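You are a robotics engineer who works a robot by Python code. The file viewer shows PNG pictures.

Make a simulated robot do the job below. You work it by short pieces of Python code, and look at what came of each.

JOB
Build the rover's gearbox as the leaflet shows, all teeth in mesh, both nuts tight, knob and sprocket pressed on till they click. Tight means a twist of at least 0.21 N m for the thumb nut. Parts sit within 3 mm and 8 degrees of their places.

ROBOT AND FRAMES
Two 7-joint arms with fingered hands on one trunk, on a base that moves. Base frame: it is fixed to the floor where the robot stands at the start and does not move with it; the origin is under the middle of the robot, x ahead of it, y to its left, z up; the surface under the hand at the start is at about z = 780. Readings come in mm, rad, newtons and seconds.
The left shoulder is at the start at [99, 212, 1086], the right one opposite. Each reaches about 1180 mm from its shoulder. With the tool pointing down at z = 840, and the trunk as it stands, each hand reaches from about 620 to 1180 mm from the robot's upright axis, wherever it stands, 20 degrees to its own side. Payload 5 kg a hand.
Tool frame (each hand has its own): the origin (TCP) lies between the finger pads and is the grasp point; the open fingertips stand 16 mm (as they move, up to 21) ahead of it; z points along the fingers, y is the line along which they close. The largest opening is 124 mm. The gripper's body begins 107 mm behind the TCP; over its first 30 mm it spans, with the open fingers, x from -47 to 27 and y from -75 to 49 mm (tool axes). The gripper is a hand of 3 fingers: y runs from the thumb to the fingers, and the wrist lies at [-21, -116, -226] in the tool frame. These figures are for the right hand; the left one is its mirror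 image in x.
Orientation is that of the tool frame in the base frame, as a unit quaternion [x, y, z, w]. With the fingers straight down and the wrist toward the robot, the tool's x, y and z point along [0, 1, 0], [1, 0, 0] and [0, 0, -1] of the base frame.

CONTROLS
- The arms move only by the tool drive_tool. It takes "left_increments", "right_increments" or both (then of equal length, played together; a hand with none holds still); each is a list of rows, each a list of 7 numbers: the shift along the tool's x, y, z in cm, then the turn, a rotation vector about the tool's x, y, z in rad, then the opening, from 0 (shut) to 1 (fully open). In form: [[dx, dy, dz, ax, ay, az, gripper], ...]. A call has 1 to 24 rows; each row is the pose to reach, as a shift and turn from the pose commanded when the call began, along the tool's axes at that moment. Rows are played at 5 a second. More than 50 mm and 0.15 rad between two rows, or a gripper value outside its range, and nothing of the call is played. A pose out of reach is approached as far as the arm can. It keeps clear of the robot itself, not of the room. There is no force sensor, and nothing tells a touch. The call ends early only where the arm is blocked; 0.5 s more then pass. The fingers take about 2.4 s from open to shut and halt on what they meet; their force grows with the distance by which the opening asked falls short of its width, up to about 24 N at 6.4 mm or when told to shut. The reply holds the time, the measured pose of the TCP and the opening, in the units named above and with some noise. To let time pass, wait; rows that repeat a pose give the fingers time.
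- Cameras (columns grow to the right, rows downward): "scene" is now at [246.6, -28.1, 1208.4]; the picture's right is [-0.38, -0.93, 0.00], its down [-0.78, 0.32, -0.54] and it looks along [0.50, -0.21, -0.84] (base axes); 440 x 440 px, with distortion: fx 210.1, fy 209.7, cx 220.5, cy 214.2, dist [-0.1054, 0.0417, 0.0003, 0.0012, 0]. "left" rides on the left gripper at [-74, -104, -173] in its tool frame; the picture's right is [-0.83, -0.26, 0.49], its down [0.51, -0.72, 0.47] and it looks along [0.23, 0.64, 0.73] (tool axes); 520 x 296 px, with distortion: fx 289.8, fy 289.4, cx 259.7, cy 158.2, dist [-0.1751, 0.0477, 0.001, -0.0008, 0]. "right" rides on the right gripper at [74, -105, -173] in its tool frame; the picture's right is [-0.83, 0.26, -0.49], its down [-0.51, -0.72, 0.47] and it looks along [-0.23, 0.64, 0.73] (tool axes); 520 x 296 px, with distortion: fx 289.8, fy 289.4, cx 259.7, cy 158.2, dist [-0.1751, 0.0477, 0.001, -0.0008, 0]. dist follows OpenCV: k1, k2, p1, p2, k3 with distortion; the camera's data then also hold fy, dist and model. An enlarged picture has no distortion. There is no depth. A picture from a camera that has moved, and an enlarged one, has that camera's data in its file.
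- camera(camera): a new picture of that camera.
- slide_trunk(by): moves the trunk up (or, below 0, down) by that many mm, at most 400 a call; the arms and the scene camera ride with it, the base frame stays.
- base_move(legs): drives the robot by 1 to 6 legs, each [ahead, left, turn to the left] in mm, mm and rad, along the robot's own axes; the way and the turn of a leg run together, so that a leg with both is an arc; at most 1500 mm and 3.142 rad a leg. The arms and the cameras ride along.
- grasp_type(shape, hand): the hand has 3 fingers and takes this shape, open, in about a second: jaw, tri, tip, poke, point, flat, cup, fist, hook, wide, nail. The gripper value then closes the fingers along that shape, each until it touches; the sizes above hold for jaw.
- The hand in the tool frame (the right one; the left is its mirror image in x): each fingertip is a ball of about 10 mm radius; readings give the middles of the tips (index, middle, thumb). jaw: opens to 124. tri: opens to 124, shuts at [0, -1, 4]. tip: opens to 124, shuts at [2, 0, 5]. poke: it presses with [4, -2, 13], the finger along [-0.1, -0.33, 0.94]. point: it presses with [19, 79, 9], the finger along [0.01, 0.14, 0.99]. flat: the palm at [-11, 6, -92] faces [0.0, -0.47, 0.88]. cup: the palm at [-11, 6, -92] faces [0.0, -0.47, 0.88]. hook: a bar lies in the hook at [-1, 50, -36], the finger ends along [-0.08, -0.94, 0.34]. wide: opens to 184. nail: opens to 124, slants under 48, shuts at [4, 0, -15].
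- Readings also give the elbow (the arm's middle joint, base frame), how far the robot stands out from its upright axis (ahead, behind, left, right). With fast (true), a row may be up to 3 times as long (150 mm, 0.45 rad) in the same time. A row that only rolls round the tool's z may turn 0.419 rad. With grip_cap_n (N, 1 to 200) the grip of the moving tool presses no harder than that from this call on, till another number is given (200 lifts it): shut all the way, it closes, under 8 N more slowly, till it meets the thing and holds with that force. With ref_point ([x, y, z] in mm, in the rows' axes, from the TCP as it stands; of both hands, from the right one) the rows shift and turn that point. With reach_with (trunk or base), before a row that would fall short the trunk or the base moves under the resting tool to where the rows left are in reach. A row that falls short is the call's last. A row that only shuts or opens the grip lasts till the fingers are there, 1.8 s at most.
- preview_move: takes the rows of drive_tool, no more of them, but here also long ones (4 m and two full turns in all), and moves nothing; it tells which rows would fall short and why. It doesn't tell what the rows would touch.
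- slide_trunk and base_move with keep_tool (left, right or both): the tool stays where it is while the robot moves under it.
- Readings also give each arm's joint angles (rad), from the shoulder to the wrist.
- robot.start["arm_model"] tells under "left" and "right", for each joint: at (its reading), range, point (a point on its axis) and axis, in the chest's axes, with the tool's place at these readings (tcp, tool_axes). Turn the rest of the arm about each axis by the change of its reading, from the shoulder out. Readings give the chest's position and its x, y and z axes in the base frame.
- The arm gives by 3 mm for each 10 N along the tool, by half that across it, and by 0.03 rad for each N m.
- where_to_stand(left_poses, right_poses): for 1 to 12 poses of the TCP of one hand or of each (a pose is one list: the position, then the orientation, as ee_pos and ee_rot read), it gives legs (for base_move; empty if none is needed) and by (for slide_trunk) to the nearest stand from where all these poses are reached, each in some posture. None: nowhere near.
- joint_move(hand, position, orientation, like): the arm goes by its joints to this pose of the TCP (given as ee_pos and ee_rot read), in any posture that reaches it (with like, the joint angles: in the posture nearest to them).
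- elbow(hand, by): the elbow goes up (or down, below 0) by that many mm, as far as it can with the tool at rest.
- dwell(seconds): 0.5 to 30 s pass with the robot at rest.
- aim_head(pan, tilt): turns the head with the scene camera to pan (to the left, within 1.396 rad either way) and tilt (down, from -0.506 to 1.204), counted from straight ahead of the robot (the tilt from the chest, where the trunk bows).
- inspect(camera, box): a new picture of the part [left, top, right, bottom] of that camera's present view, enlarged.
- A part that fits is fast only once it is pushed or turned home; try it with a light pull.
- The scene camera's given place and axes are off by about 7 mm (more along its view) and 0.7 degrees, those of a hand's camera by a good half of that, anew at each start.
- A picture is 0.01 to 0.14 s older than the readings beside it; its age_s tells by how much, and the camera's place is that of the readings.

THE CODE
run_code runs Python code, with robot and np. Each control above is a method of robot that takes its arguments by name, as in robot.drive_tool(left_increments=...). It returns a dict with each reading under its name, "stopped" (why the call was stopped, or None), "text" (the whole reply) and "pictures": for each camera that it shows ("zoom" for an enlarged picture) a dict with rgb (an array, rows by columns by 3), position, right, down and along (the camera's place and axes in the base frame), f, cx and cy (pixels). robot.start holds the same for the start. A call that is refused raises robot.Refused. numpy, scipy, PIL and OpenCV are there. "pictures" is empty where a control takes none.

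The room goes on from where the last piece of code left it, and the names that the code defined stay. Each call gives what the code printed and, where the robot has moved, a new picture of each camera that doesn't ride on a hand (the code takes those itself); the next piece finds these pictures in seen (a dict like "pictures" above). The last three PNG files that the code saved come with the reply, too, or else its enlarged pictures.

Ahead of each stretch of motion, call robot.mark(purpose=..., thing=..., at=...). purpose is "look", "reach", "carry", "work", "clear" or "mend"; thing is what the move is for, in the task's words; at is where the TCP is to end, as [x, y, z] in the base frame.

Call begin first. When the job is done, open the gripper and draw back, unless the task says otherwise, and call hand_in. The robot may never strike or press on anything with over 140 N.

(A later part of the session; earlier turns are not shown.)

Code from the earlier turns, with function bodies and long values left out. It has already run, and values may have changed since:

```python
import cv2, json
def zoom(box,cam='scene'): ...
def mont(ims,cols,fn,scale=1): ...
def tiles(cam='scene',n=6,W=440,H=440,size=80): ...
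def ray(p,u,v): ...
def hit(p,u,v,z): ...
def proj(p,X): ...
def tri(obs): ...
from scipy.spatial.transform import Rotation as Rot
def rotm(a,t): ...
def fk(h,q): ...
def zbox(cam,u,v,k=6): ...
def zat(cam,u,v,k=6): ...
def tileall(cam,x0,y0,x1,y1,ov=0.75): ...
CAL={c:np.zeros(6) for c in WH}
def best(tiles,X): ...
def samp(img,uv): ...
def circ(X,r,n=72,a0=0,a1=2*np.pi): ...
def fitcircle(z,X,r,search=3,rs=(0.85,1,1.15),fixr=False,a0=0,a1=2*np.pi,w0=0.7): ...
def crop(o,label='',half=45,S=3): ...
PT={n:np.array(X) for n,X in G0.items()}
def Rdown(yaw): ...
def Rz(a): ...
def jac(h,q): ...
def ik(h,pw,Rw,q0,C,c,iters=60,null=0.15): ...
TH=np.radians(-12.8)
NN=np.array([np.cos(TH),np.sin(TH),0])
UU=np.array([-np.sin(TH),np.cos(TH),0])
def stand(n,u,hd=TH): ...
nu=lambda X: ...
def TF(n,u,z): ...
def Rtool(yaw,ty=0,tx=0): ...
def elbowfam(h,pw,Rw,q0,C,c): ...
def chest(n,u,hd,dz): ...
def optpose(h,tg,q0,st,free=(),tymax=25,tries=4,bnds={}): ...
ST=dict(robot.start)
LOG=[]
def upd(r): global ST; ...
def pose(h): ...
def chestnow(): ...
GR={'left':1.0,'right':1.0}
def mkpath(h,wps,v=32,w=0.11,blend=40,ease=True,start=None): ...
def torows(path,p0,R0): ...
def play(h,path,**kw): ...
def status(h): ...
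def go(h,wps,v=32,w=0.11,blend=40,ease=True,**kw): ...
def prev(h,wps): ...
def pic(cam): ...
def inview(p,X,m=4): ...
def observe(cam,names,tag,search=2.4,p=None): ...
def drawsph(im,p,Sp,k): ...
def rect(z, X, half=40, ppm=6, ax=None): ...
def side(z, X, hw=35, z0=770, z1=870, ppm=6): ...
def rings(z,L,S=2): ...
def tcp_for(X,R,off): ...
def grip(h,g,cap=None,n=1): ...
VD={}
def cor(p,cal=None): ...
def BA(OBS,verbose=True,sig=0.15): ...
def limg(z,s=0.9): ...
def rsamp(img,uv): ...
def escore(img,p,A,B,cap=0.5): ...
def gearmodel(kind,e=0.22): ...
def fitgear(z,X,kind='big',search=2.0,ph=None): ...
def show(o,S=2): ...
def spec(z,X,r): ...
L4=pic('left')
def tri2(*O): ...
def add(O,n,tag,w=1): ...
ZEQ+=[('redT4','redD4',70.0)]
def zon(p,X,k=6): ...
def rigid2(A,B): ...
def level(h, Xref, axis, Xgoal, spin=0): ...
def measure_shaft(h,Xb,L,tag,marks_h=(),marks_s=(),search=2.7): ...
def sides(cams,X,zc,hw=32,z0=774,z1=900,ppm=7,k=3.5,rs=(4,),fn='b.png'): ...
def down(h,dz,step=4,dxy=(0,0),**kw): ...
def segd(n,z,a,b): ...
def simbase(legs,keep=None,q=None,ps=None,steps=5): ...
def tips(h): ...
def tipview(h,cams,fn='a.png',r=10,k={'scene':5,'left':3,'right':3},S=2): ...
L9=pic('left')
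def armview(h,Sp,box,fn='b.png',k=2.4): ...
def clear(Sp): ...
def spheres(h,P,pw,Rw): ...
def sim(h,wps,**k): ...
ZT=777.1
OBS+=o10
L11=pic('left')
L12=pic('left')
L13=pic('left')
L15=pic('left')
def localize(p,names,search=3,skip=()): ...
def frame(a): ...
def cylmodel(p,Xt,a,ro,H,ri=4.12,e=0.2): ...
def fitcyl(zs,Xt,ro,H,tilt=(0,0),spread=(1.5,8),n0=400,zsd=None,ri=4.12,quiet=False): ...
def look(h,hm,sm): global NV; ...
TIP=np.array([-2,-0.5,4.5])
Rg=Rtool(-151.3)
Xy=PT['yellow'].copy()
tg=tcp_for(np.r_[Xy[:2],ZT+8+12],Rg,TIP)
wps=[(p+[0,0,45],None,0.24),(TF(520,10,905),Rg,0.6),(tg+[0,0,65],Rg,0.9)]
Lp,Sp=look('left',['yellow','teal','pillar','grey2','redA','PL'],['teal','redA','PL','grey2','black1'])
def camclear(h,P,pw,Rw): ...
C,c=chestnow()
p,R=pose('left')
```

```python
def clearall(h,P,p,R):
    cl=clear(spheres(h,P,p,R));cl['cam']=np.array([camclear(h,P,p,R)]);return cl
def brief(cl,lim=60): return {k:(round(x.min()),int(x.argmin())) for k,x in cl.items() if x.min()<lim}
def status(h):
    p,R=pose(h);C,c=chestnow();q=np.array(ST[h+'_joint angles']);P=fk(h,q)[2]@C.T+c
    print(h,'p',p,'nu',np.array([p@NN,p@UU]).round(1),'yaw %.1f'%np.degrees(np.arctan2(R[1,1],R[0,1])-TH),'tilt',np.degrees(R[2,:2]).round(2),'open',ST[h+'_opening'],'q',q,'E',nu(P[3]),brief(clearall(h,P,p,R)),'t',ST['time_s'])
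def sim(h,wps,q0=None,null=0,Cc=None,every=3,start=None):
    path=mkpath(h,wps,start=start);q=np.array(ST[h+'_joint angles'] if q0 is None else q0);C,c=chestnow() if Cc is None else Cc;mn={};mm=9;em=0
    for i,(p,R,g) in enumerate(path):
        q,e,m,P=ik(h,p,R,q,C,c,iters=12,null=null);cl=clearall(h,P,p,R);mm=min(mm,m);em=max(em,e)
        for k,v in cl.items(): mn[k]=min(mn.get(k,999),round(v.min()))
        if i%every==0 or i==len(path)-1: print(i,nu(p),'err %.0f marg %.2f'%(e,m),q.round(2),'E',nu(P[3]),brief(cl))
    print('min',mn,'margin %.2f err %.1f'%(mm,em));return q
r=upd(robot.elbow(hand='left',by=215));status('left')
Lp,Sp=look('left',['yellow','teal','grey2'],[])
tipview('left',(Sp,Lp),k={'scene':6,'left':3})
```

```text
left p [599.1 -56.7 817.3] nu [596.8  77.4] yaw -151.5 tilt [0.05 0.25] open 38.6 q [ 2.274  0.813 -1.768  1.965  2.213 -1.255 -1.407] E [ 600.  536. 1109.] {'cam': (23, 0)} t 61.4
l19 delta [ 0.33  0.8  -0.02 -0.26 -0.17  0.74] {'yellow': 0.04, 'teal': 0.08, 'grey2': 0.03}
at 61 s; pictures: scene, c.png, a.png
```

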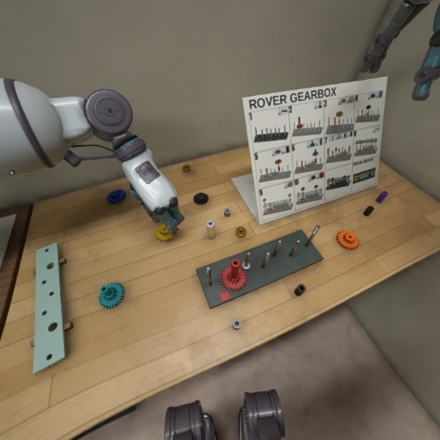

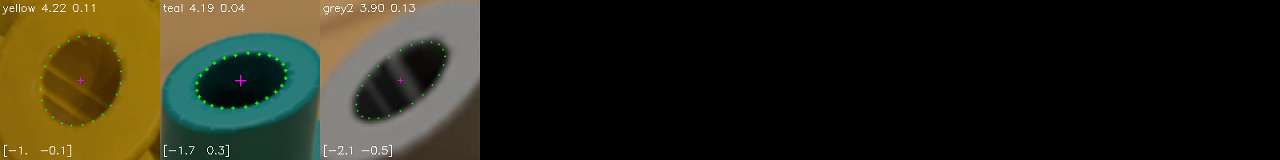

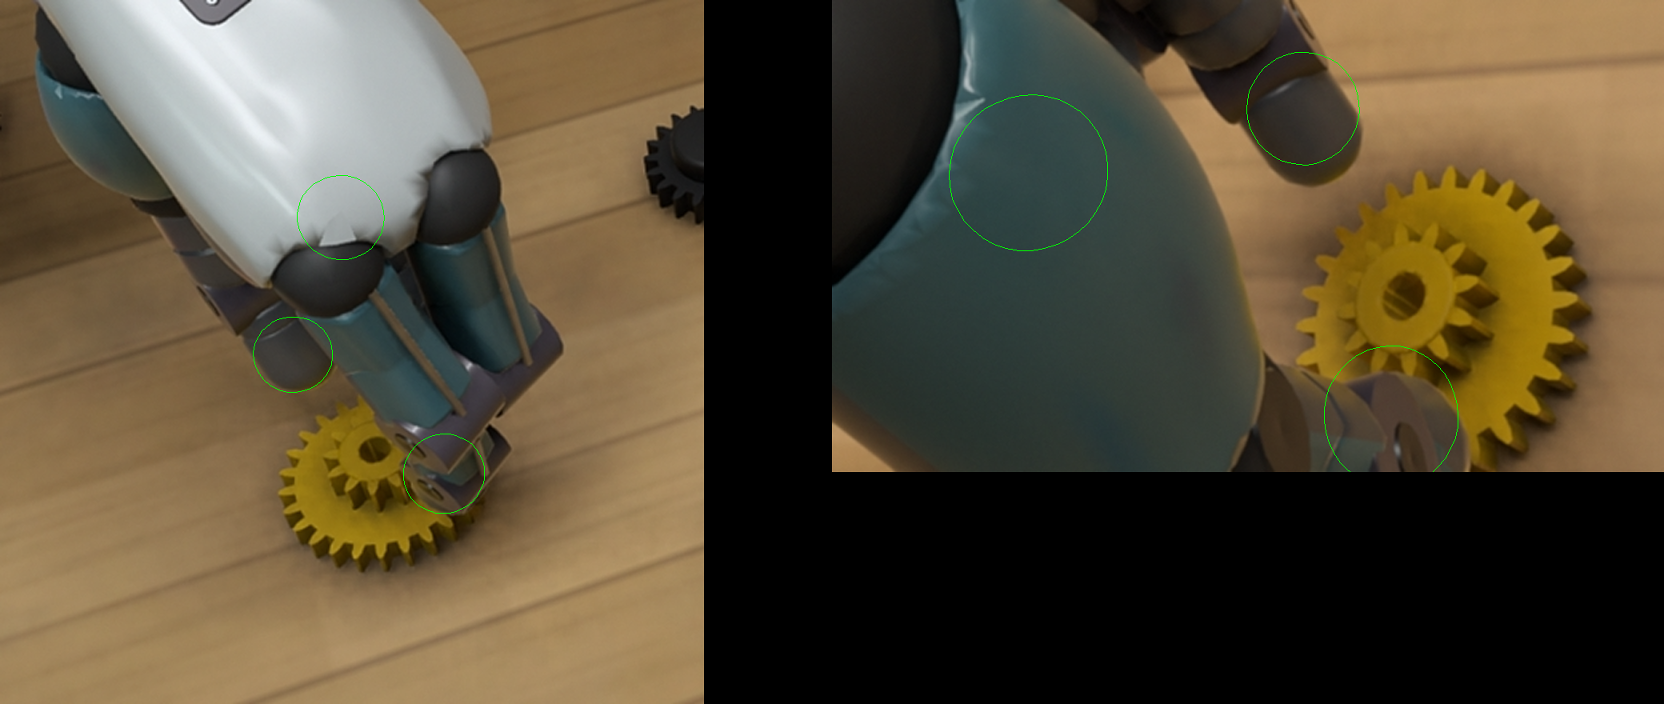

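```python
TIP=np.array([-0.5,-1.0,4.0])
def inreading(Lp,X):
    # where a world point lies in the coordinates of the hand's own readings
    a=cor(Lp);b=cor(dict(Lp,tag=None));Ra=np.stack([a['right'],a['down'],a['along']],1);Rb=np.stack([b['right'],b['down'],b['along']],1)
    return b['position']+Rb@Ra.T@(np.array(X)-a['position'])
Xr=inreading(Lp,np.r_[PT['yellow'][:2],ZT+8+11.5]);print(Xr)
tg=tcp_for(Xr,Rg,TIP)
r=go('left',[(tg+[0,0,10],Rg,0.255),(tg,)],v=6,blend=6);print(tg,ST['left_fingertips'])
Lp,Sp=look('left',['yellow','teal','grey2'],[])
tipview('left',(Sp,Lp),k={'scene':6,'left':4},r=1)
p,R=pose('left');print(R.T@(inreading(Lp,PT['yellow'])-p))
```

```text
[600.89217205 -54.90755583 797.08939089]
left p [601.6 -57.  801.6] nu [599.3  77.7] yaw -150.9 tilt [0.57 0.  ] open 33.2 q [ 2.276  0.817 -1.794  1.969  2.199 -1.227 -1.414] E [ 599.  539. 1105.] {'cam': (27, 0)} t 62.9
[600.06741035 -55.66238571 801.08939089] [[-1.9, 24.8, 5.0], [12.9, -5.2, -57.0], [-0.2, -26.8, 2.4]]
l20 delta [ 0.32 -0.37  0.23 -0.8  -0.78  1.19] {'yellow': 0.47, 'teal': 0.28, 'grey2': 0.18}
[-2.08606945 -0.79445452  6.57859926]
at 63 s; pictures: scene, c.png, a.png
```

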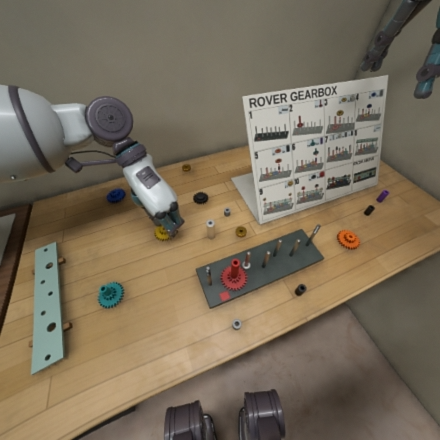

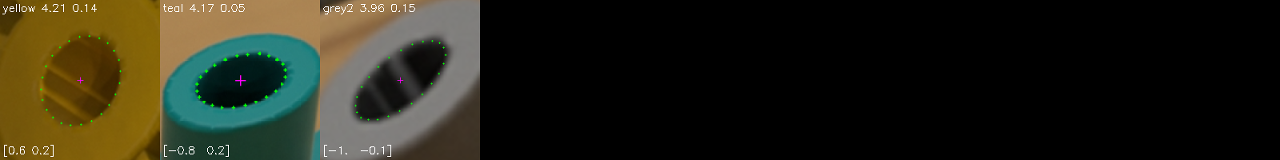

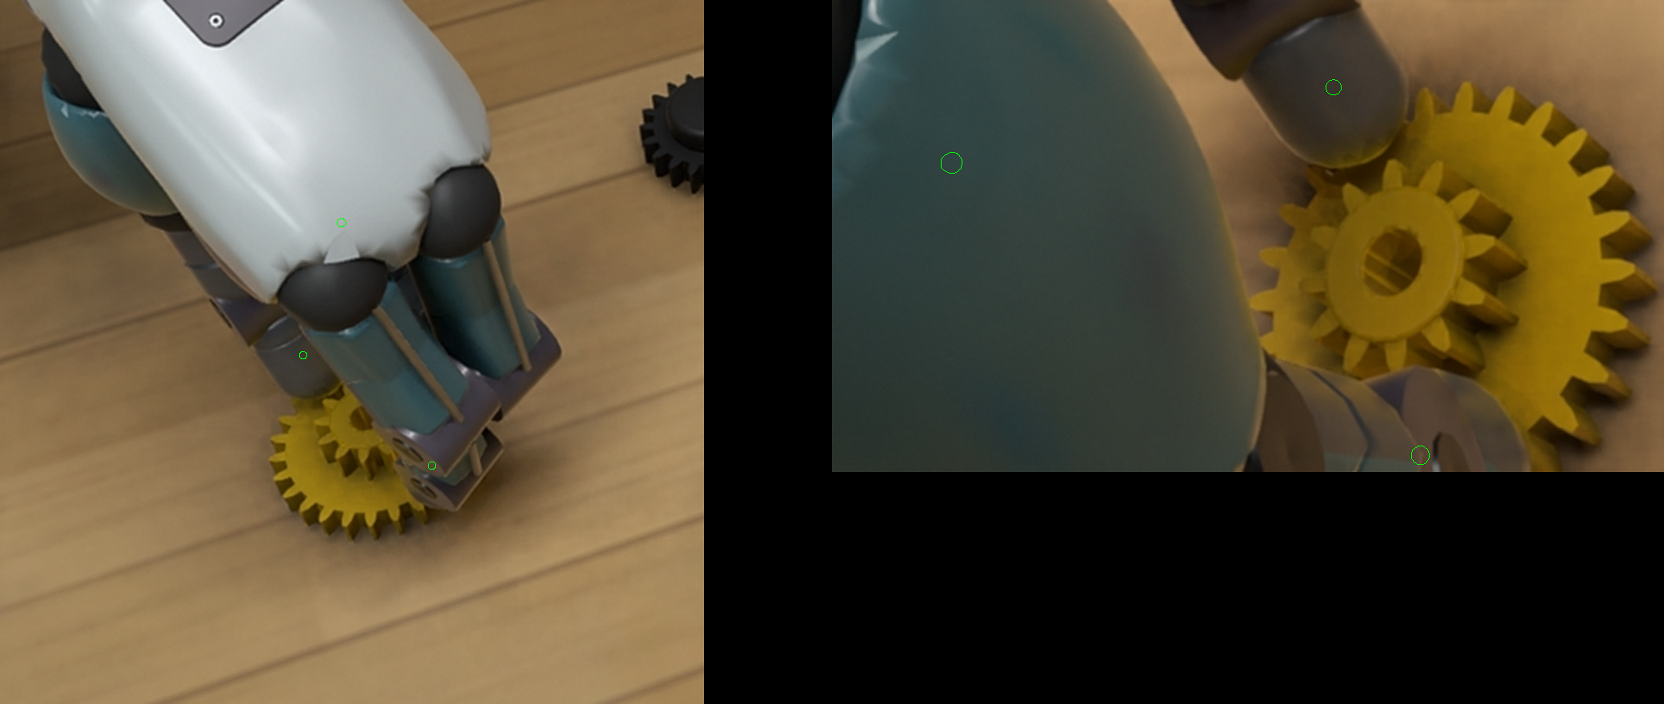

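```python
down('left',1.5,2)
grip('left',0,cap=5,n=1)
def gearzoom(h='left',k=3.2):
    return zat(h,268,222,k)
g0=gearzoom();p0=pose('left')[0]
robot.mark(purpose='carry',thing='yellow gear',at=np.r_[PT['P2'][:2],825].tolist())
down('left',-24,8);print(ST['left_fingertips'])
g1=gearzoom();Sp=pic('scene');p,R=pose('left')
mont([g0['rgb'],g1['rgb'],zon(Sp,p-[0,0,10])['rgb']],2,'a.png',1.5)
```

```text
moved [-0.2  0.  -0.2] open 32.7
left open 30.1 [[-1.9, 24.8, 5.0], [12.7, -3.8, -58.4], [0.1, -24.8, 3.8]] [601.4, -57.2, 801.5] t 64.1
moved [ 0.9  0.7 21.9] open 25.6
[[-1.5, 19.6, 3.9], [11.9, -4.2, -69.1], [-1.9, -18.8, 3.0]]
at 66 s; pictures: scene, a.png
```

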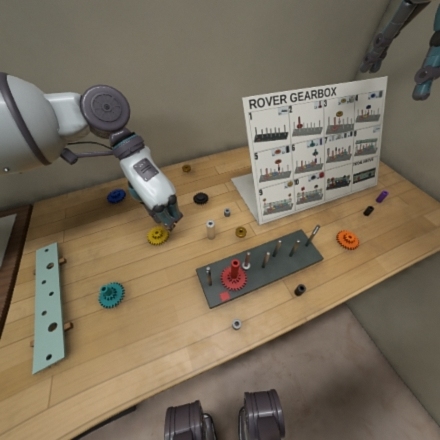

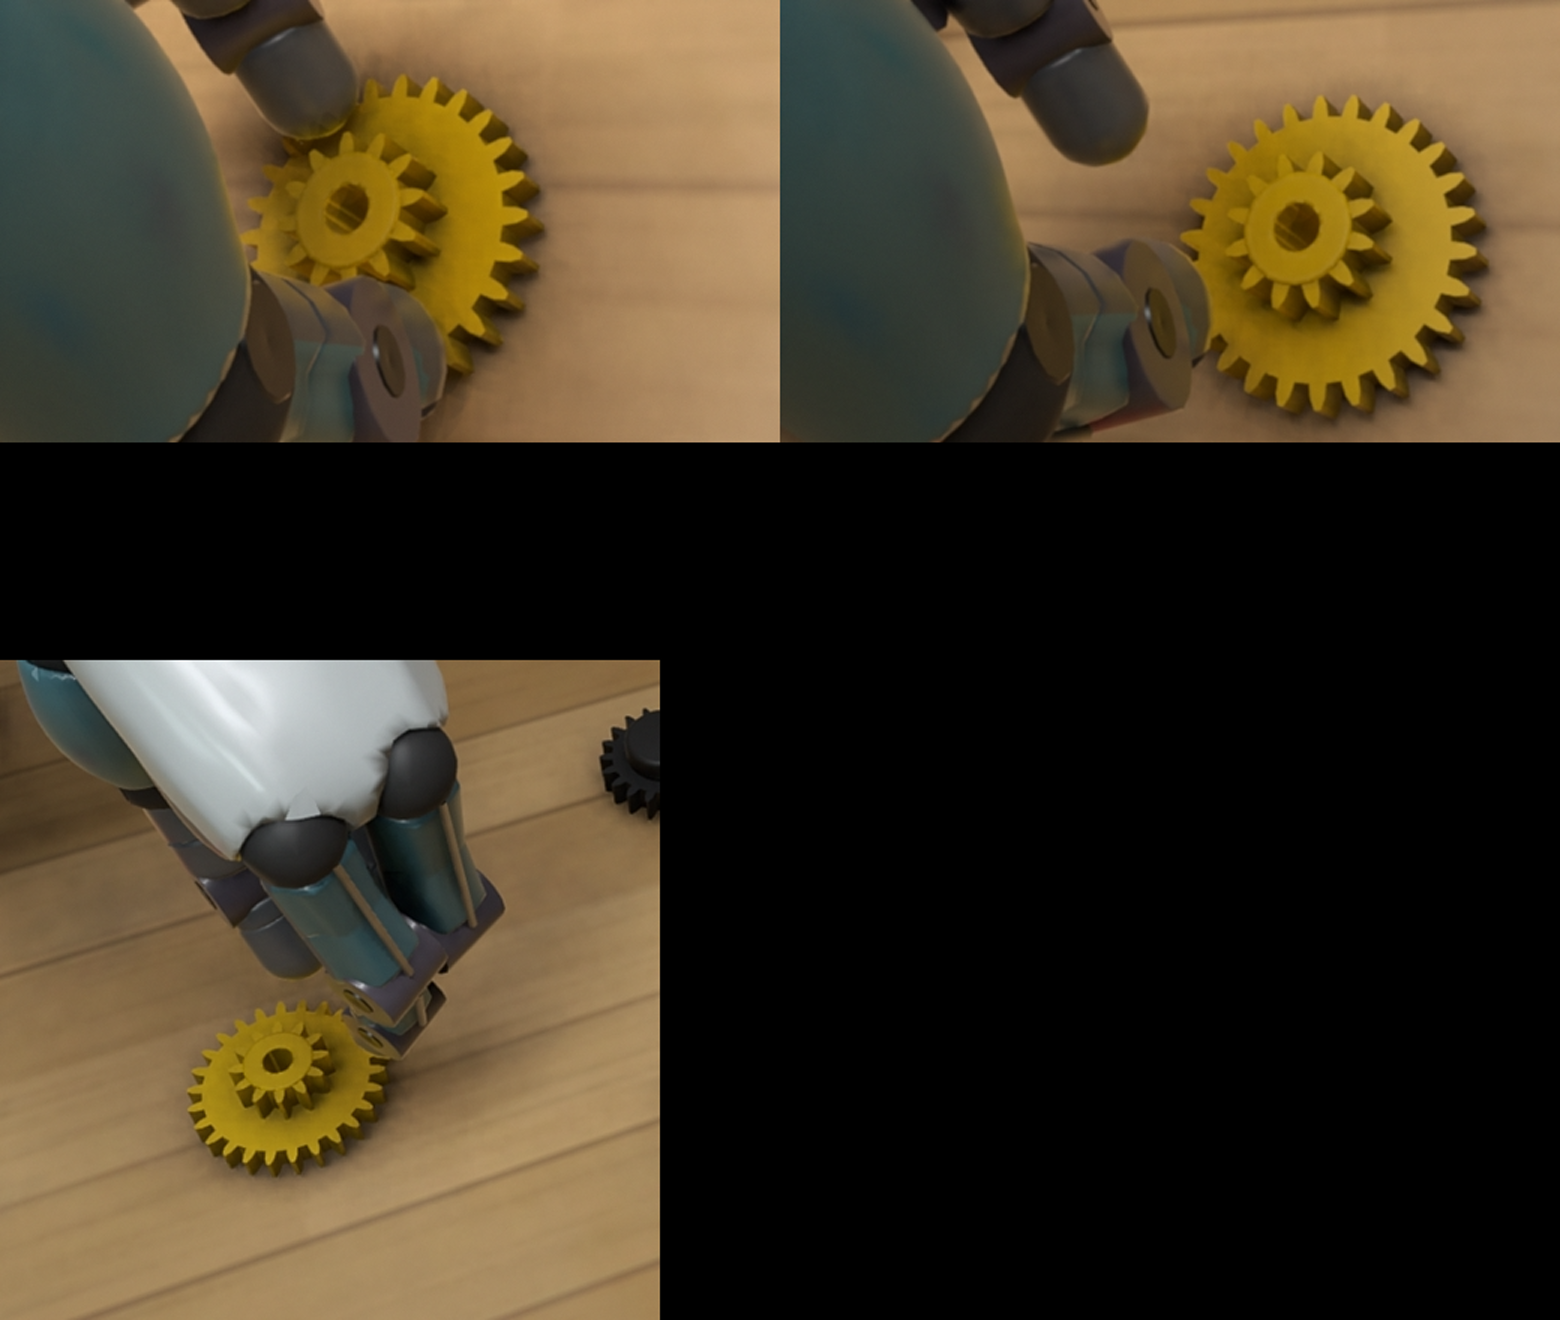

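```python
OBS=[o for o in OBS];PT['yellow0']=PT['yellow'].copy()
for o in OBS:
    if o['n']=='yellow': o['n']='yellow0'
ZEQ=[tuple('yellow0' if x=='yellow' else x for x in e) for e in ZEQ]
Lp,Sp=look('left',['teal','grey2'],['teal','redA','PL'])
X=hit(cor(Sp),157,234.5,795)
o=fitcircle(zon(Sp,X),X,4.1,search=5,rs=(1,));PT['yellow']=o['X'];print(o['X'],nu(o['X']),o['X']-PT['yellow0'])
og=fitgear(zon(Sp,X),PT['yellow']-[0,0,0.8],'pin',search=0.7);ob=fitgear(zon(Sp,X),PT['yellow']-[0,0,9.9],'big',search=0.7)
ol=fitgear(zon(Lp,X,4),PT['yellow']-[0,0,0.8],'pin',search=2)
print(og['X'],np.degrees(og['ph']),ob['X'],np.degrees(ob['ph']),ol['X'],np.degrees(ol['ph']))
T=tips('left');ims=[]
for cm,i in((Sp,2),(Sp,0),(Lp,2),(Lp,0)):
    z=zon(cm,T[i],6);u,v=proj(cor(z),T[i])[0];half=50 if cm is Sp else 140;S_=600/2/half
    M=np.array([[S_,0,-(u-half)*S_],[0,S_,-(v-half)*S_]]);im=cv2.warpAffine(z['rgb'],M,(600,600),flags=cv2.INTER_CUBIC);im=np.clip((im/255.)**0.6*255,0,255).astype(np.uint8)
    q=dict(cor(z));q['cx']-=(u-half);q['cy']-=(v-half);drawsph(im,q,np.c_[T,[10]*3],S_);ims.append(im)
mont(ims,2,'a.png')
```

```text
l21 delta [-0.61 -0.12  0.78  0.03 -0.54  0.  ] {'teal': 0.05, 'grey2': 0.02}
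s21 delta [ 0.04 -0.03  0.03  0.04  0.05  0.07] {'teal': 0.04, 'redA': 0.04, 'PL': 0.04}
[603.64692513 -34.462245   795.        ] [596. 100. 795.] [ 1.95216617 20.54922977  0.03456498]
[603.73788731 -34.55265444 794.2       ] 7.136428582060216 [603.6855409  -34.48200014 785.1       ] 7.120576023394351 [603.63126395 -34.244137   794.2       ] 7.085433486086236
at 66 s; pictures: c.png, a.png
```

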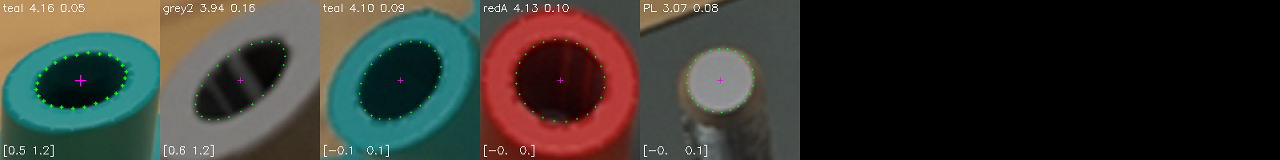

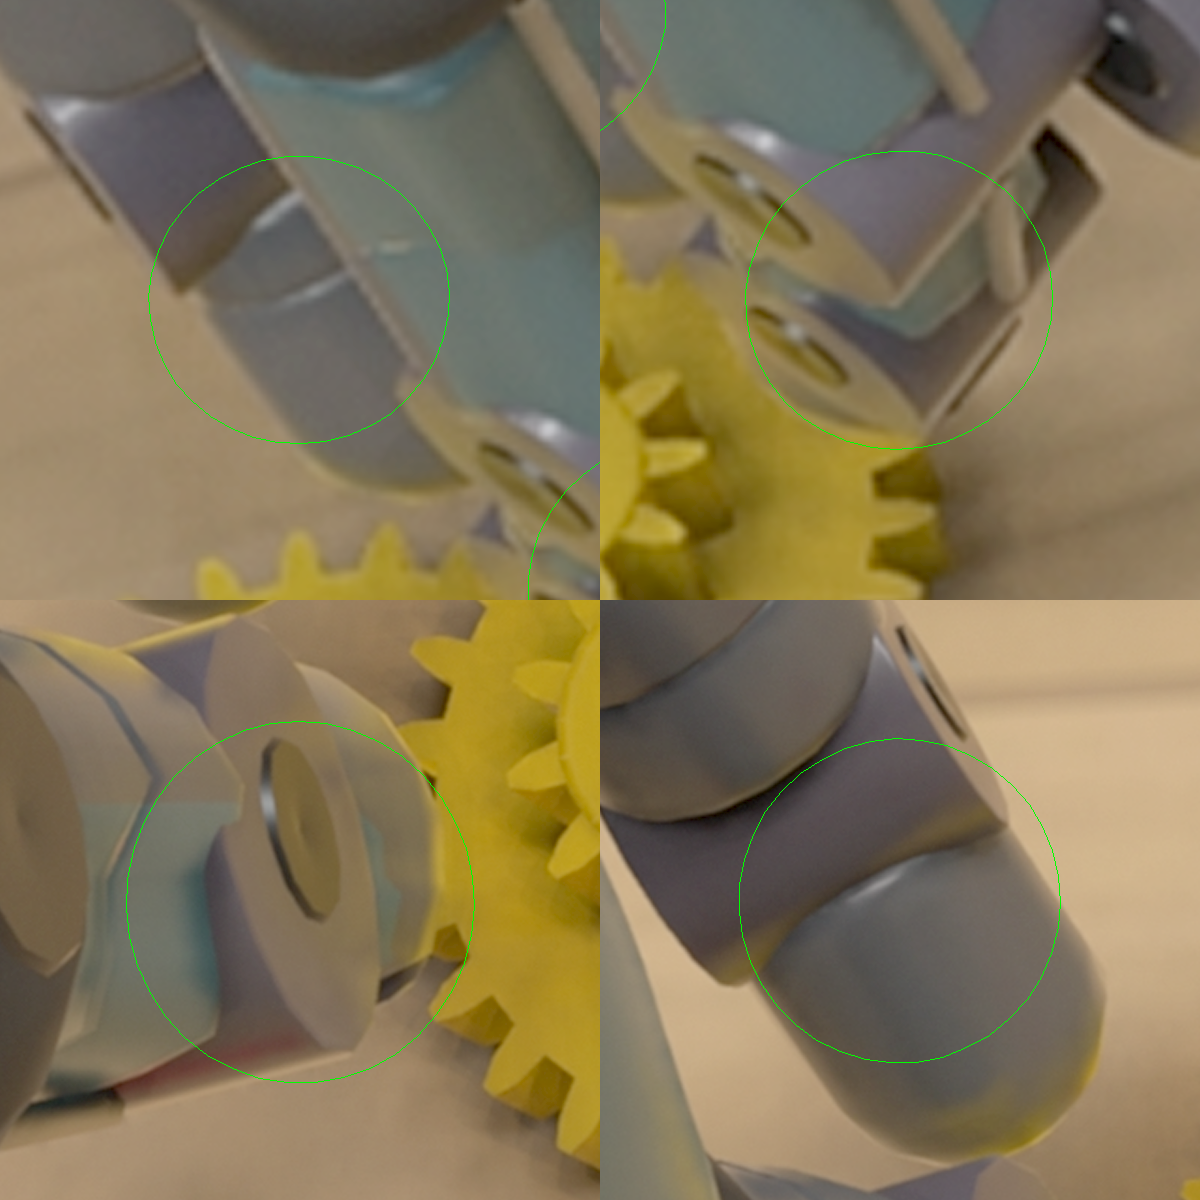

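```python
Rg=Rtool(-145.1);TIP=np.array([-1.2,-0.5,4.0])
Xr=inreading(Lp,np.r_[PT['yellow'][:2],800]);tg=tcp_for(Xr,Rg,TIP);tg[2]=804.2
robot.mark(purpose='mend',thing='yellow gear',at=tg.tolist())
GR['left']=0.1;p,R=pose('left')
r=go('left',[(np.r_[tg[:2],p[2]],Rg,0.29),(tg,Rg,0.29)],v=7,blend=8,grip_cap_n=200);print(tg,ST['left_fingertips'])
Lp,Sp=look('left',[],[])
o=fitcircle(zon(Lp,PT['yellow']),PT['yellow'],4.15,search=3,rs=(1,));p,R=pose('left');print('in tool',R.T@(o['X']-p))
tipview('left',(Sp,Lp),k={'scene':6,'left':4},r=10)
```

```text
left p [604.3 -33.8 804.8] nu [596.8 100.9] yaw -145.6 tilt [-0.13 -0.19] open 32.9 q [ 2.272  0.883 -1.796  2.009  2.176 -1.196 -1.349] E [ 581.  566. 1107.] {'cam': (28, 0)} t 68.2
[604.2059977  -34.73470028 804.2       ] [[-0.6, 27.6, 5.1], [11.8, -4.1, -56.9], [0.1, -28.7, 3.9]]
in tool [-0.78873597  0.71800927  9.79947618]
at 68 s; pictures: scene, a.png
```

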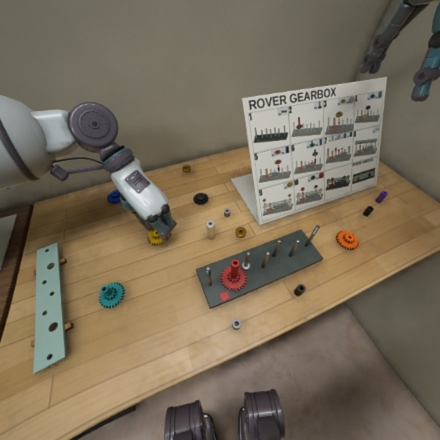

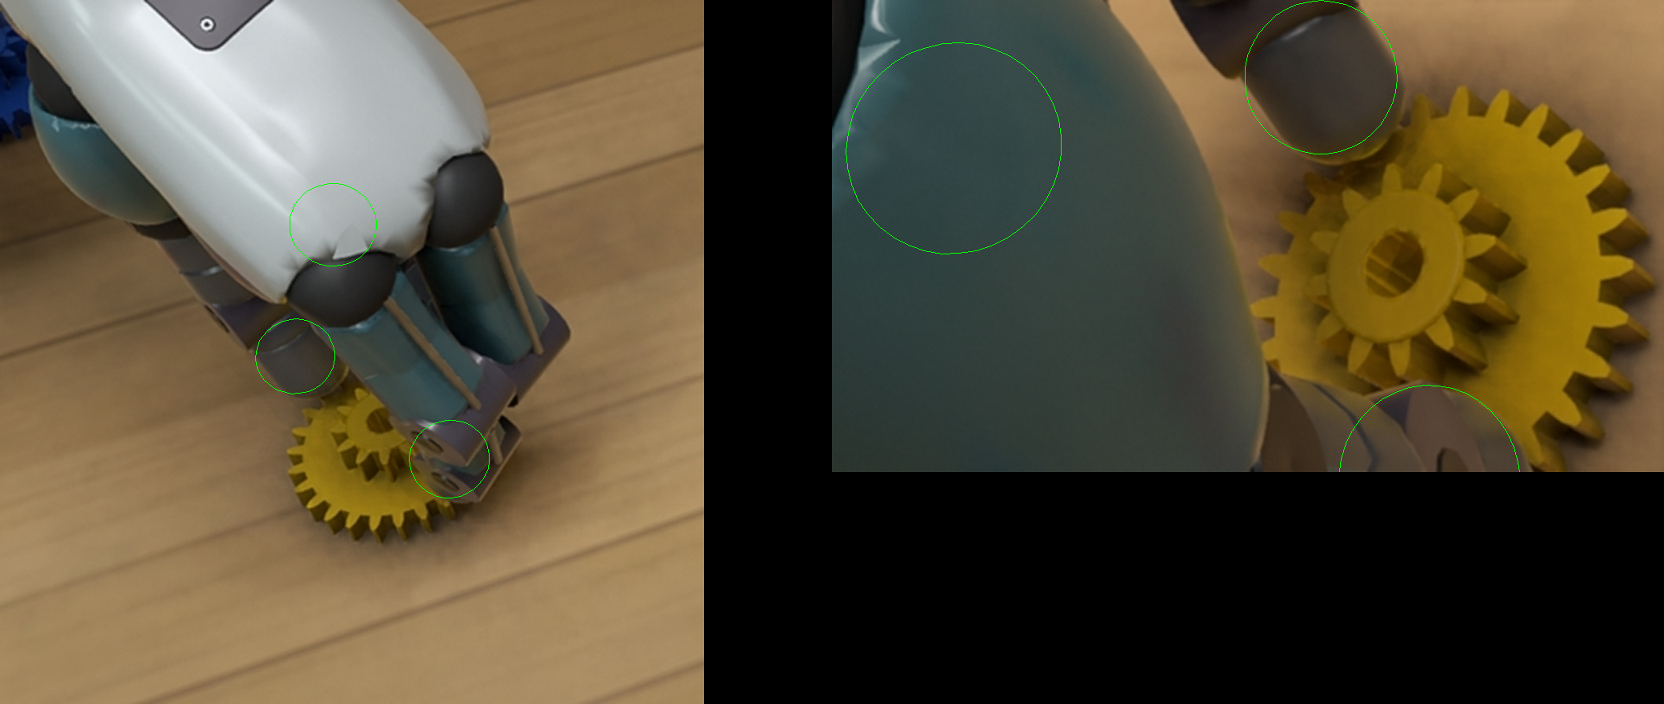

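```python
p,R=pose('left');d=R@np.array([0.3,0.9,0])
down('left',2.4,3,dxy=d[:2])
grip('left',0,cap=8,n=2)
g0=gearzoom(k=4);Sp=pic('scene');p,R=pose('left')
mont([g0['rgb'],zon(Sp,p-[0,0,10])['rgb']],2,'a.png',1.6)
```

```text
moved [-1.4 -2.6 -2.3] open 32.9
left open 26.7 [[-1.6, 25.3, 4.5], [11.6, -4.0, -61.5], [-0.3, -24.9, 3.6]] [602.7, -36.5, 802.8] t 69.8
at 70 s; pictures: scene, a.png
```

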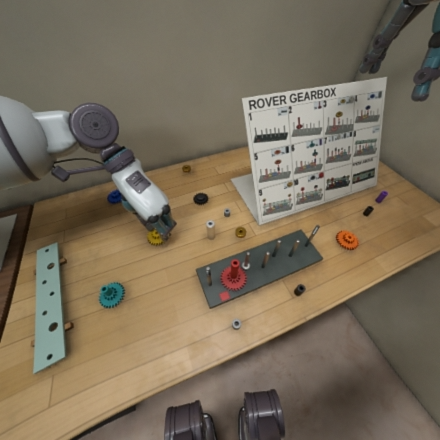

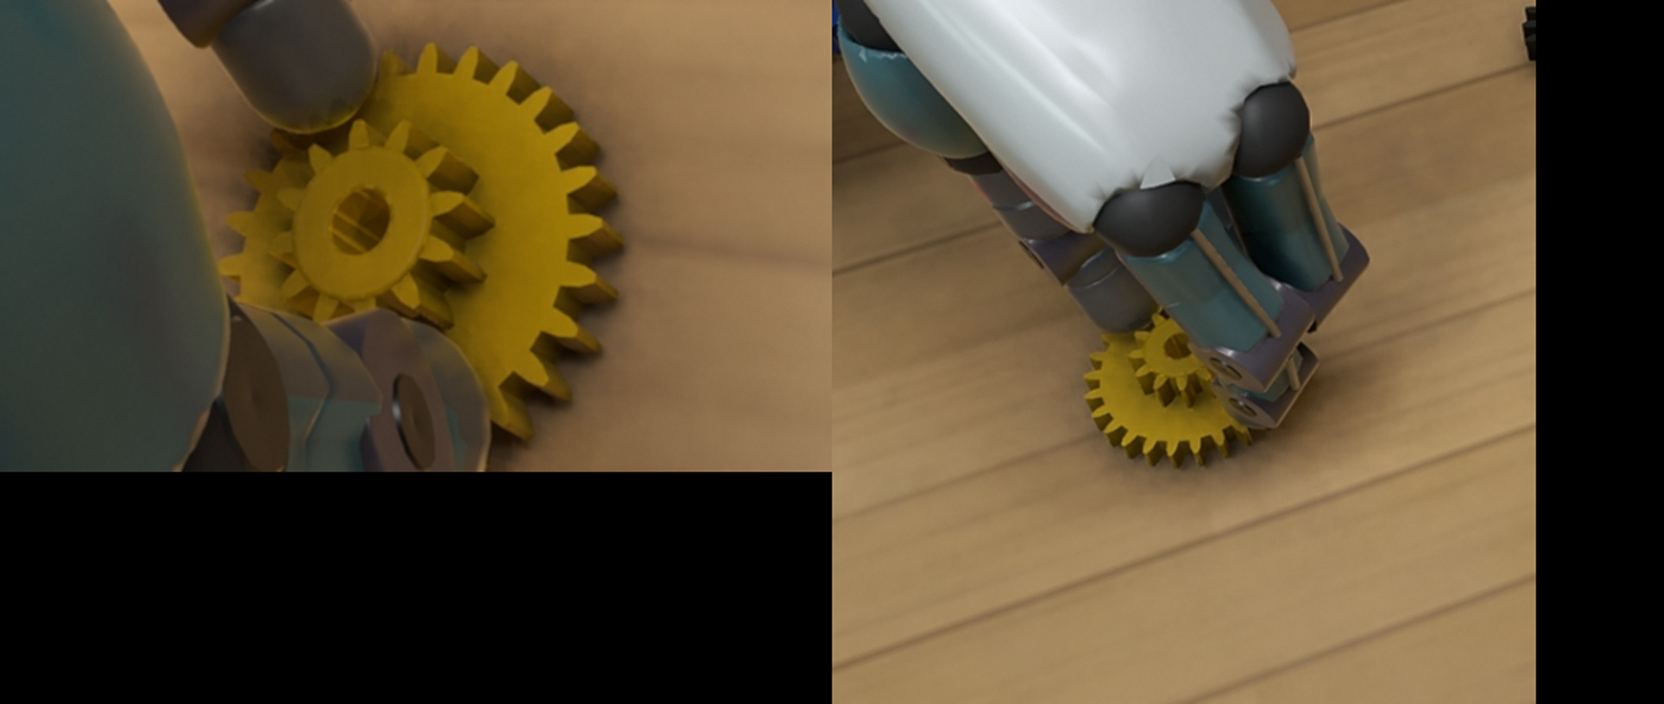

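```python
r=upd(robot.dwell(seconds=0.5));print(ST['left_opening'],ST['left_fingertips'],ST['left_ee_pos'])
Lp,Sp=look('left',[],[])
T=tips('left');ims=[]
def close_up(cm,X,half,out=600,g=0.6):
    z=zon(cm,X,6);u,v=proj(cor(z),X)[0];S_=out/2/half
    M=np.array([[S_,0,-(u-half)*S_],[0,S_,-(v-half)*S_]]);im=cv2.warpAffine(z['rgb'],M,(out,out),flags=cv2.INTER_CUBIC);im=np.clip((im/255.)**g*255,0,255).astype(np.uint8)
    q=dict(cor(z));q['cx']-=(u-half);q['cy']-=(v-half);return im,q,S_
for cm,i in((Sp,2),(Sp,0),(Lp,2),(Lp,0)):
    im,q,S_=close_up(cm,T[i]-[0,0,5],50 if cm is Sp else 145);drawsph(im,q,np.c_[T,[10]*3],S_);ims.append(im)
mont(ims,2,'a.png')
o=fitgear(zon(Lp,PT['yellow'],4),PT['yellow']-[0,0,0.8],'pin',search=2);p,R=pose('left');print(R.T@(o['X']-p),np.degrees(o['ph']))
```

```text
27.5 [[-1.6, 25.3, 4.5], [11.6, -4.1, -65.7], [-0.3, -24.9, 3.6]] [602.7, -36.5, 802.7]
[-4.24033966 -1.66284698  8.50240656] 6.659650062841271
at 70 s; pictures: scene, a.png
```

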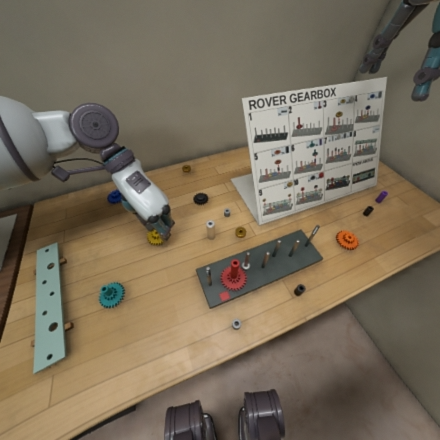

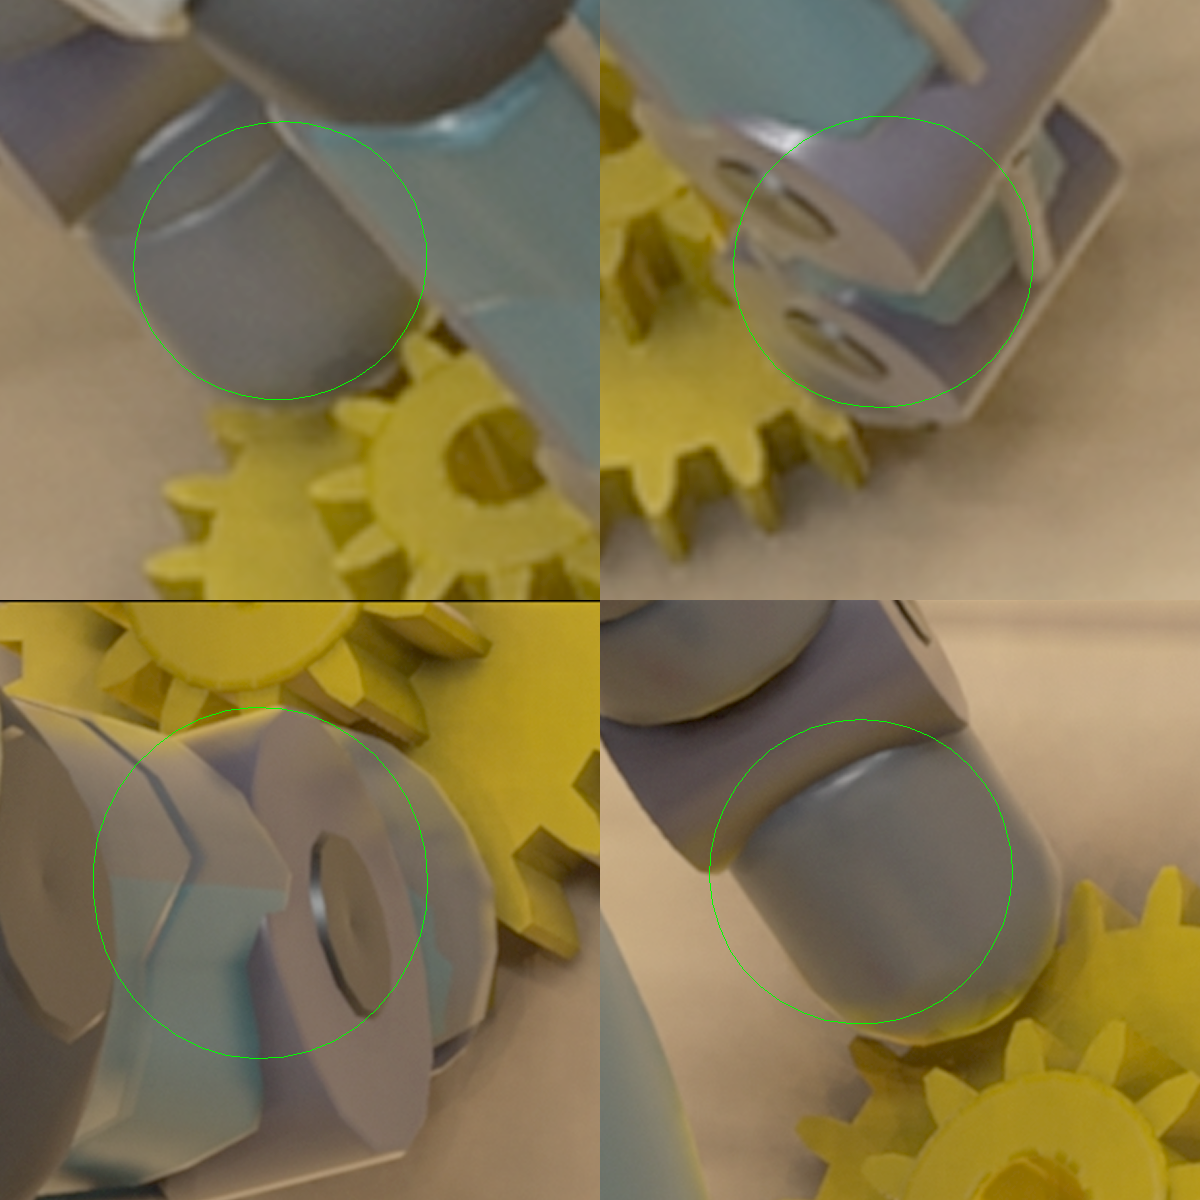

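```python
p,R=pose('left');print(R.T@(Lp['position']-p),R.T@Lp['right'],R.T@Lp['along'],Lp['age_s'])
for nm,pp in (('L15',L15),('L13',L13),('L12',L12),('L11',L11),('L9',L9),('L4',L4)):
    b=min(LOG,key=lambda l:np.linalg.norm(np.array(l['left_ee_pos'])+Rot.from_quat(l['left_ee_rot']).as_matrix()@[-74,-104,-173]-pp['position']) if 'left_ee_pos' in l else 1e9)
    R_=Rot.from_quat(b['left_ee_rot']).as_matrix();print(nm,(R_.T@(pp['position']-b['left_ee_pos'])).round(2),(R_.T@pp['along']).round(4))
for l in LOG[-7:]:
    C=np.array(l['chest axes']).T;c=np.array(l['chest position']);f=fk('left',l['left_joint angles'])
    print(l['time_s'],l['left_ee_pos'],(C@f[0]+c).round(1),l['left_ee_rot'],l['chest position'],l['left_joint angles'])
O,ims=localize(Lp,['teal','grey2']);O,ims=localize(Sp,['teal','redA','PL'])
o=fitgear(zon(Lp,PT['yellow'],4),PT['yellow']-[0,0,0.8],'pin',search=2);o2=fitgear(zon(Sp,PT['yellow']),PT['yellow']-[0,0,9.9],'big',search=2);print(o['X']-PT['yellow'],o2['X']-PT['yellow'])
print(tips('left'))
```

```text
[ -75.148889   -106.53091766 -172.84451992] [-0.83082824 -0.26202592  0.4909896 ] [0.22931155 0.64259571 0.73113896] 0.026
L15 [ -74.78 -104.73 -174.02] [0.232  0.6414 0.7314]
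L13 [ -74.23 -104.22 -171.8 ] [0.2326 0.6394 0.733 ]
L12 [ -73.44 -105.3  -173.91] [0.2315 0.6404 0.7323]
L11 [ -73.25 -104.94 -172.27] [0.2322 0.6435 0.7294]
L9 [ -72.87 -104.4  -173.8 ] [0.2337 0.6409 0.7311]
L4 [ -72.95 -104.99 -173.25] [0.2314 0.6416 0.7313]
63.4 [601.4, -57.0, 801.4] [600.9 -57.2 802.2] [0.8, -0.6, 0.004, 0.003] [131.1, 82.0, 1098.9] [2.276, 0.817, -1.794, 1.97, 2.199, -1.225, -1.414]
64.1 [601.4, -57.2, 801.5] [601.9 -57.9 802.8] [0.8, -0.6, 0.004, 0.003] [131.0, 82.0, 1098.9] [2.276, 0.817, -1.792, 1.969, 2.197, -1.225, -1.414]
65.3 [602.3, -56.5, 823.4] [601.6 -57.3 823.7] [0.8, -0.6, 0.003, 0.003] [130.1, 82.9, 1101.1] [2.295, 0.819, -1.778, 1.97, 2.22, -1.246, -1.403]
68.2 [604.3, -33.8, 804.8] [603.3 -34.4 804.5] [0.827, -0.562, 0.0, -0.002] [129.7, 82.8, 1102.5] [2.272, 0.883, -1.796, 2.009, 2.176, -1.196, -1.349]
68.8 [602.9, -36.4, 802.5] [603.4 -36.1 802.8] [0.827, -0.562, 0.0, -0.002] [129.7, 82.8, 1102.5] [2.269, 0.88, -1.796, 2.007, 2.173, -1.192, -1.347]
69.8 [602.7, -36.5, 802.8] [601.9 -35.9 803.1] [0.827, -0.562, 0.001, -0.001] [129.6, 82.8, 1102.5] [2.269, 0.88, -1.796, 2.009, 2.175, -1.192, -1.347]
70.3 [602.7, -36.5, 802.7] [602.8 -36.1 803.1] [0.827, -0.562, 0.001, -0.001] [129.5, 82.8, 1102.5] [2.269, 0.88, -1.796, 2.007, 2.175, -1.192, -1.347]
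l23 delta [-0.89  1.03  1.32 -1.29 -0.89  0.09] {'teal': 0.05, 'grey2': 0.01}
s23 delta [-0.07 -0.06  0.08  0.08 -0.01  0.02] {'teal': 0.04, 'redA': 0.02, 'PL': 0.03}
[ 0.31286866  1.11884878 -0.8       ] [ 0.61649661  0.75851534 -9.9       ]
[[578.60062884 -44.32464605 798.1288706 ]
 [610.60018754 -45.81054737 868.41727889]
 [625.75045705 -27.05178465 799.16904313]]
at 70 s; pictures: 452_zoom.png, 453_zoom.png, 454_zoom.png
```

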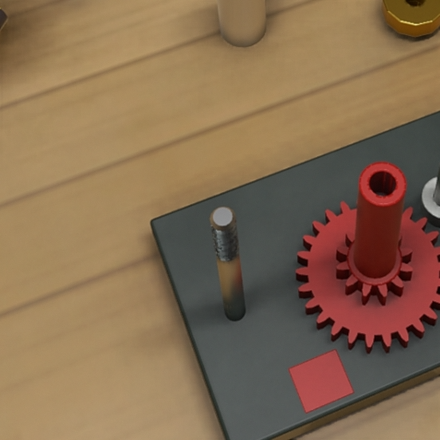

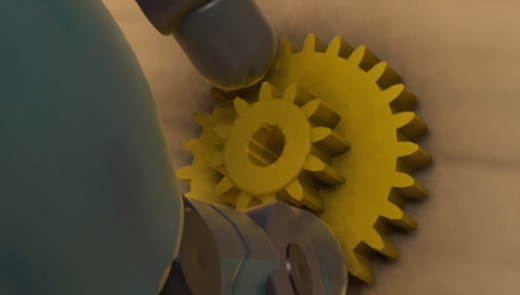

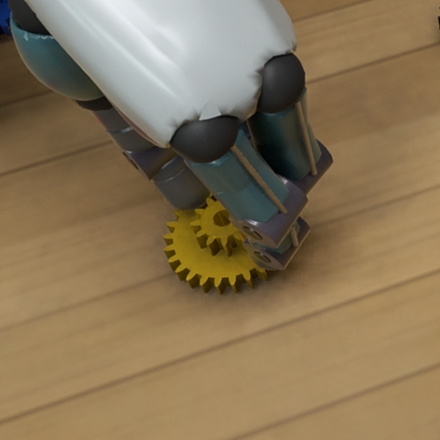

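```python
MOUNT={}
for h,sg in(('left',-1),('right',1)):
    al=np.array([-sg*0.2321,0.6412,0.7314]);rt=np.array([-0.8308,sg*0.262,-sg*0.491]);al/=np.linalg.norm(al);rt-=al*(rt@al);rt/=np.linalg.norm(rt)
    MOUNT[h]=(np.array([sg*73.9,-104.7,-173.1]),np.stack([rt,np.cross(al,rt),al],1))
def toolpose(Lp):
    h=Lp['cam'];a=cor(Lp);Ra=np.stack([a['right'],a['down'],a['along']],1);t,Rm=MOUNT[h];c=CAL[h]
    Rn=Ra@Rot.from_rotvec(c[3:]).as_matrix().T;pn=a['position']-Rn@c[:3];R=Rn@Rm.T;return pn-R@t,R
def reading(h): return np.array(ST[h+'_ee_pos'],float),Rot.from_quat(ST[h+'_ee_rot']).as_matrix()
CMD={'left':toolpose(Lp),'right':reading('right')}
def pose(h): return CMD[h][0].copy(),CMD[h][1].copy()
def sync(Lp,k=1.0):
    h=Lp['cam'];p,R=toolpose(Lp);p0,R0=CMD[h];rv=Rot.from_matrix(R@R0.T).as_rotvec()
    print('sync',(p-p0).round(2),np.degrees(rv).round(2));CMD[h]=(p0+k*(p-p0),Rot.from_rotvec(k*rv).as_matrix()@R0)
def play(h,path,**kw):
    for i in range(0,len(path),24):
        ch=path[i:i+24]
        r=upd(robot.drive_tool(**{h+'_increments':torows(ch,*CMD[h])},**kw));GR[h]=ch[-1][2];CMD[h]=(ch[-1][0].copy(),ch[-1][1].copy())
        if r['stopped']: print(r['text']);CMD[h]=reading(h);break
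    return r
def status(h):
    p,R=pose(h);C,c=chestnow();q=np.array(ST[h+'_joint angles']);P=fk(h,q)[2]@C.T+c
    print(h,'cmd',p.round(1),'read-cmd',(reading(h)[0]-p).round(1),'nu',np.array([p@NN,p@UU]).round(1),'yaw %.1f'%np.degrees(np.arctan2(R[1,1],R[0,1])-TH),'tilt',np.degrees(R[2,:2]).round(2),'open',ST[h+'_opening'],'q',q,'E',nu(P[3]),brief(clearall(h,P,p,R)),'t',ST['time_s'])
def down(h,dz,step=4,dxy=(0,0),**kw):
    p,R=pose(h);n=max(1,int(np.ceil(abs(dz)/step)))
    path=[(p+np.array([dxy[0]*min(1,2*(i+1)/n),dxy[1]*min(1,2*(i+1)/n),-dz*(i+1)/n]),R,GR[h]) for i in range(n)]
    r=play(h,path,**kw);print('cmd',pose(h)[0].round(1),'read-cmd',(reading(h)[0]-pose(h)[0]).round(1),'open',ST[h+'_opening']);return r
p,R=pose('left');print(p,R.T@(o['X']-p))
g0=gearzoom(k=4)
robot.mark(purpose='carry',thing='yellow gear',at=np.r_[PT['P2'][:2],825].tolist())
down('left',-6,3)
g1=gearzoom(k=4);mont([g0['rgb'],g1['rgb']],2,'a.png',1.5)
```

```text
[604.21978132 -36.25379365 801.43724805] [-2.80654263 -0.80877857  7.23774563]
cmd [604.2 -36.3 807.4] read-cmd [0.4 0.5 1.5] open 27.6
at 71 s; pictures: scene, a.png
```

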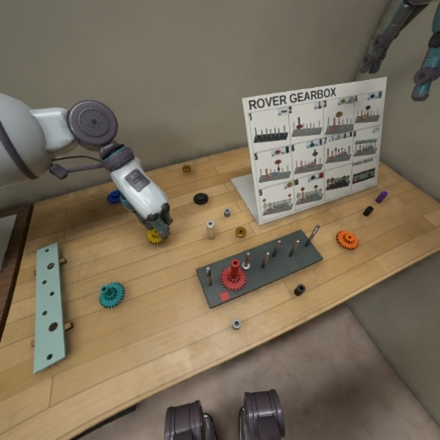

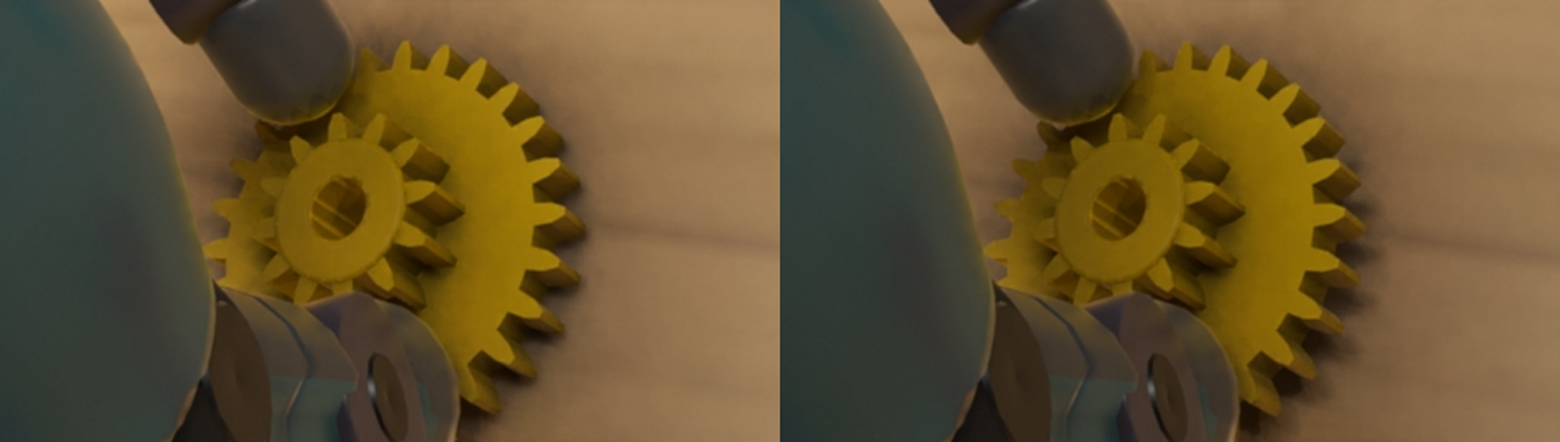

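```python
down('left',-20,5)
g2=gearzoom(k=4);Sp=pic('scene');p,R=pose('left')
d=np.abs(g2['rgb'].astype(int)-g1['rgb']).clip(0,60)*4
mont([g1['rgb'],g2['rgb'],d.astype(np.uint8),zon(Sp,p-[0,0,10])['rgb']],2,'a.png',1.5)
```

```text
cmd [604.2 -36.3 827.4] read-cmd [-0.7  0.6 -1. ] open 27.6
at 72 s; pictures: scene, a.png
```

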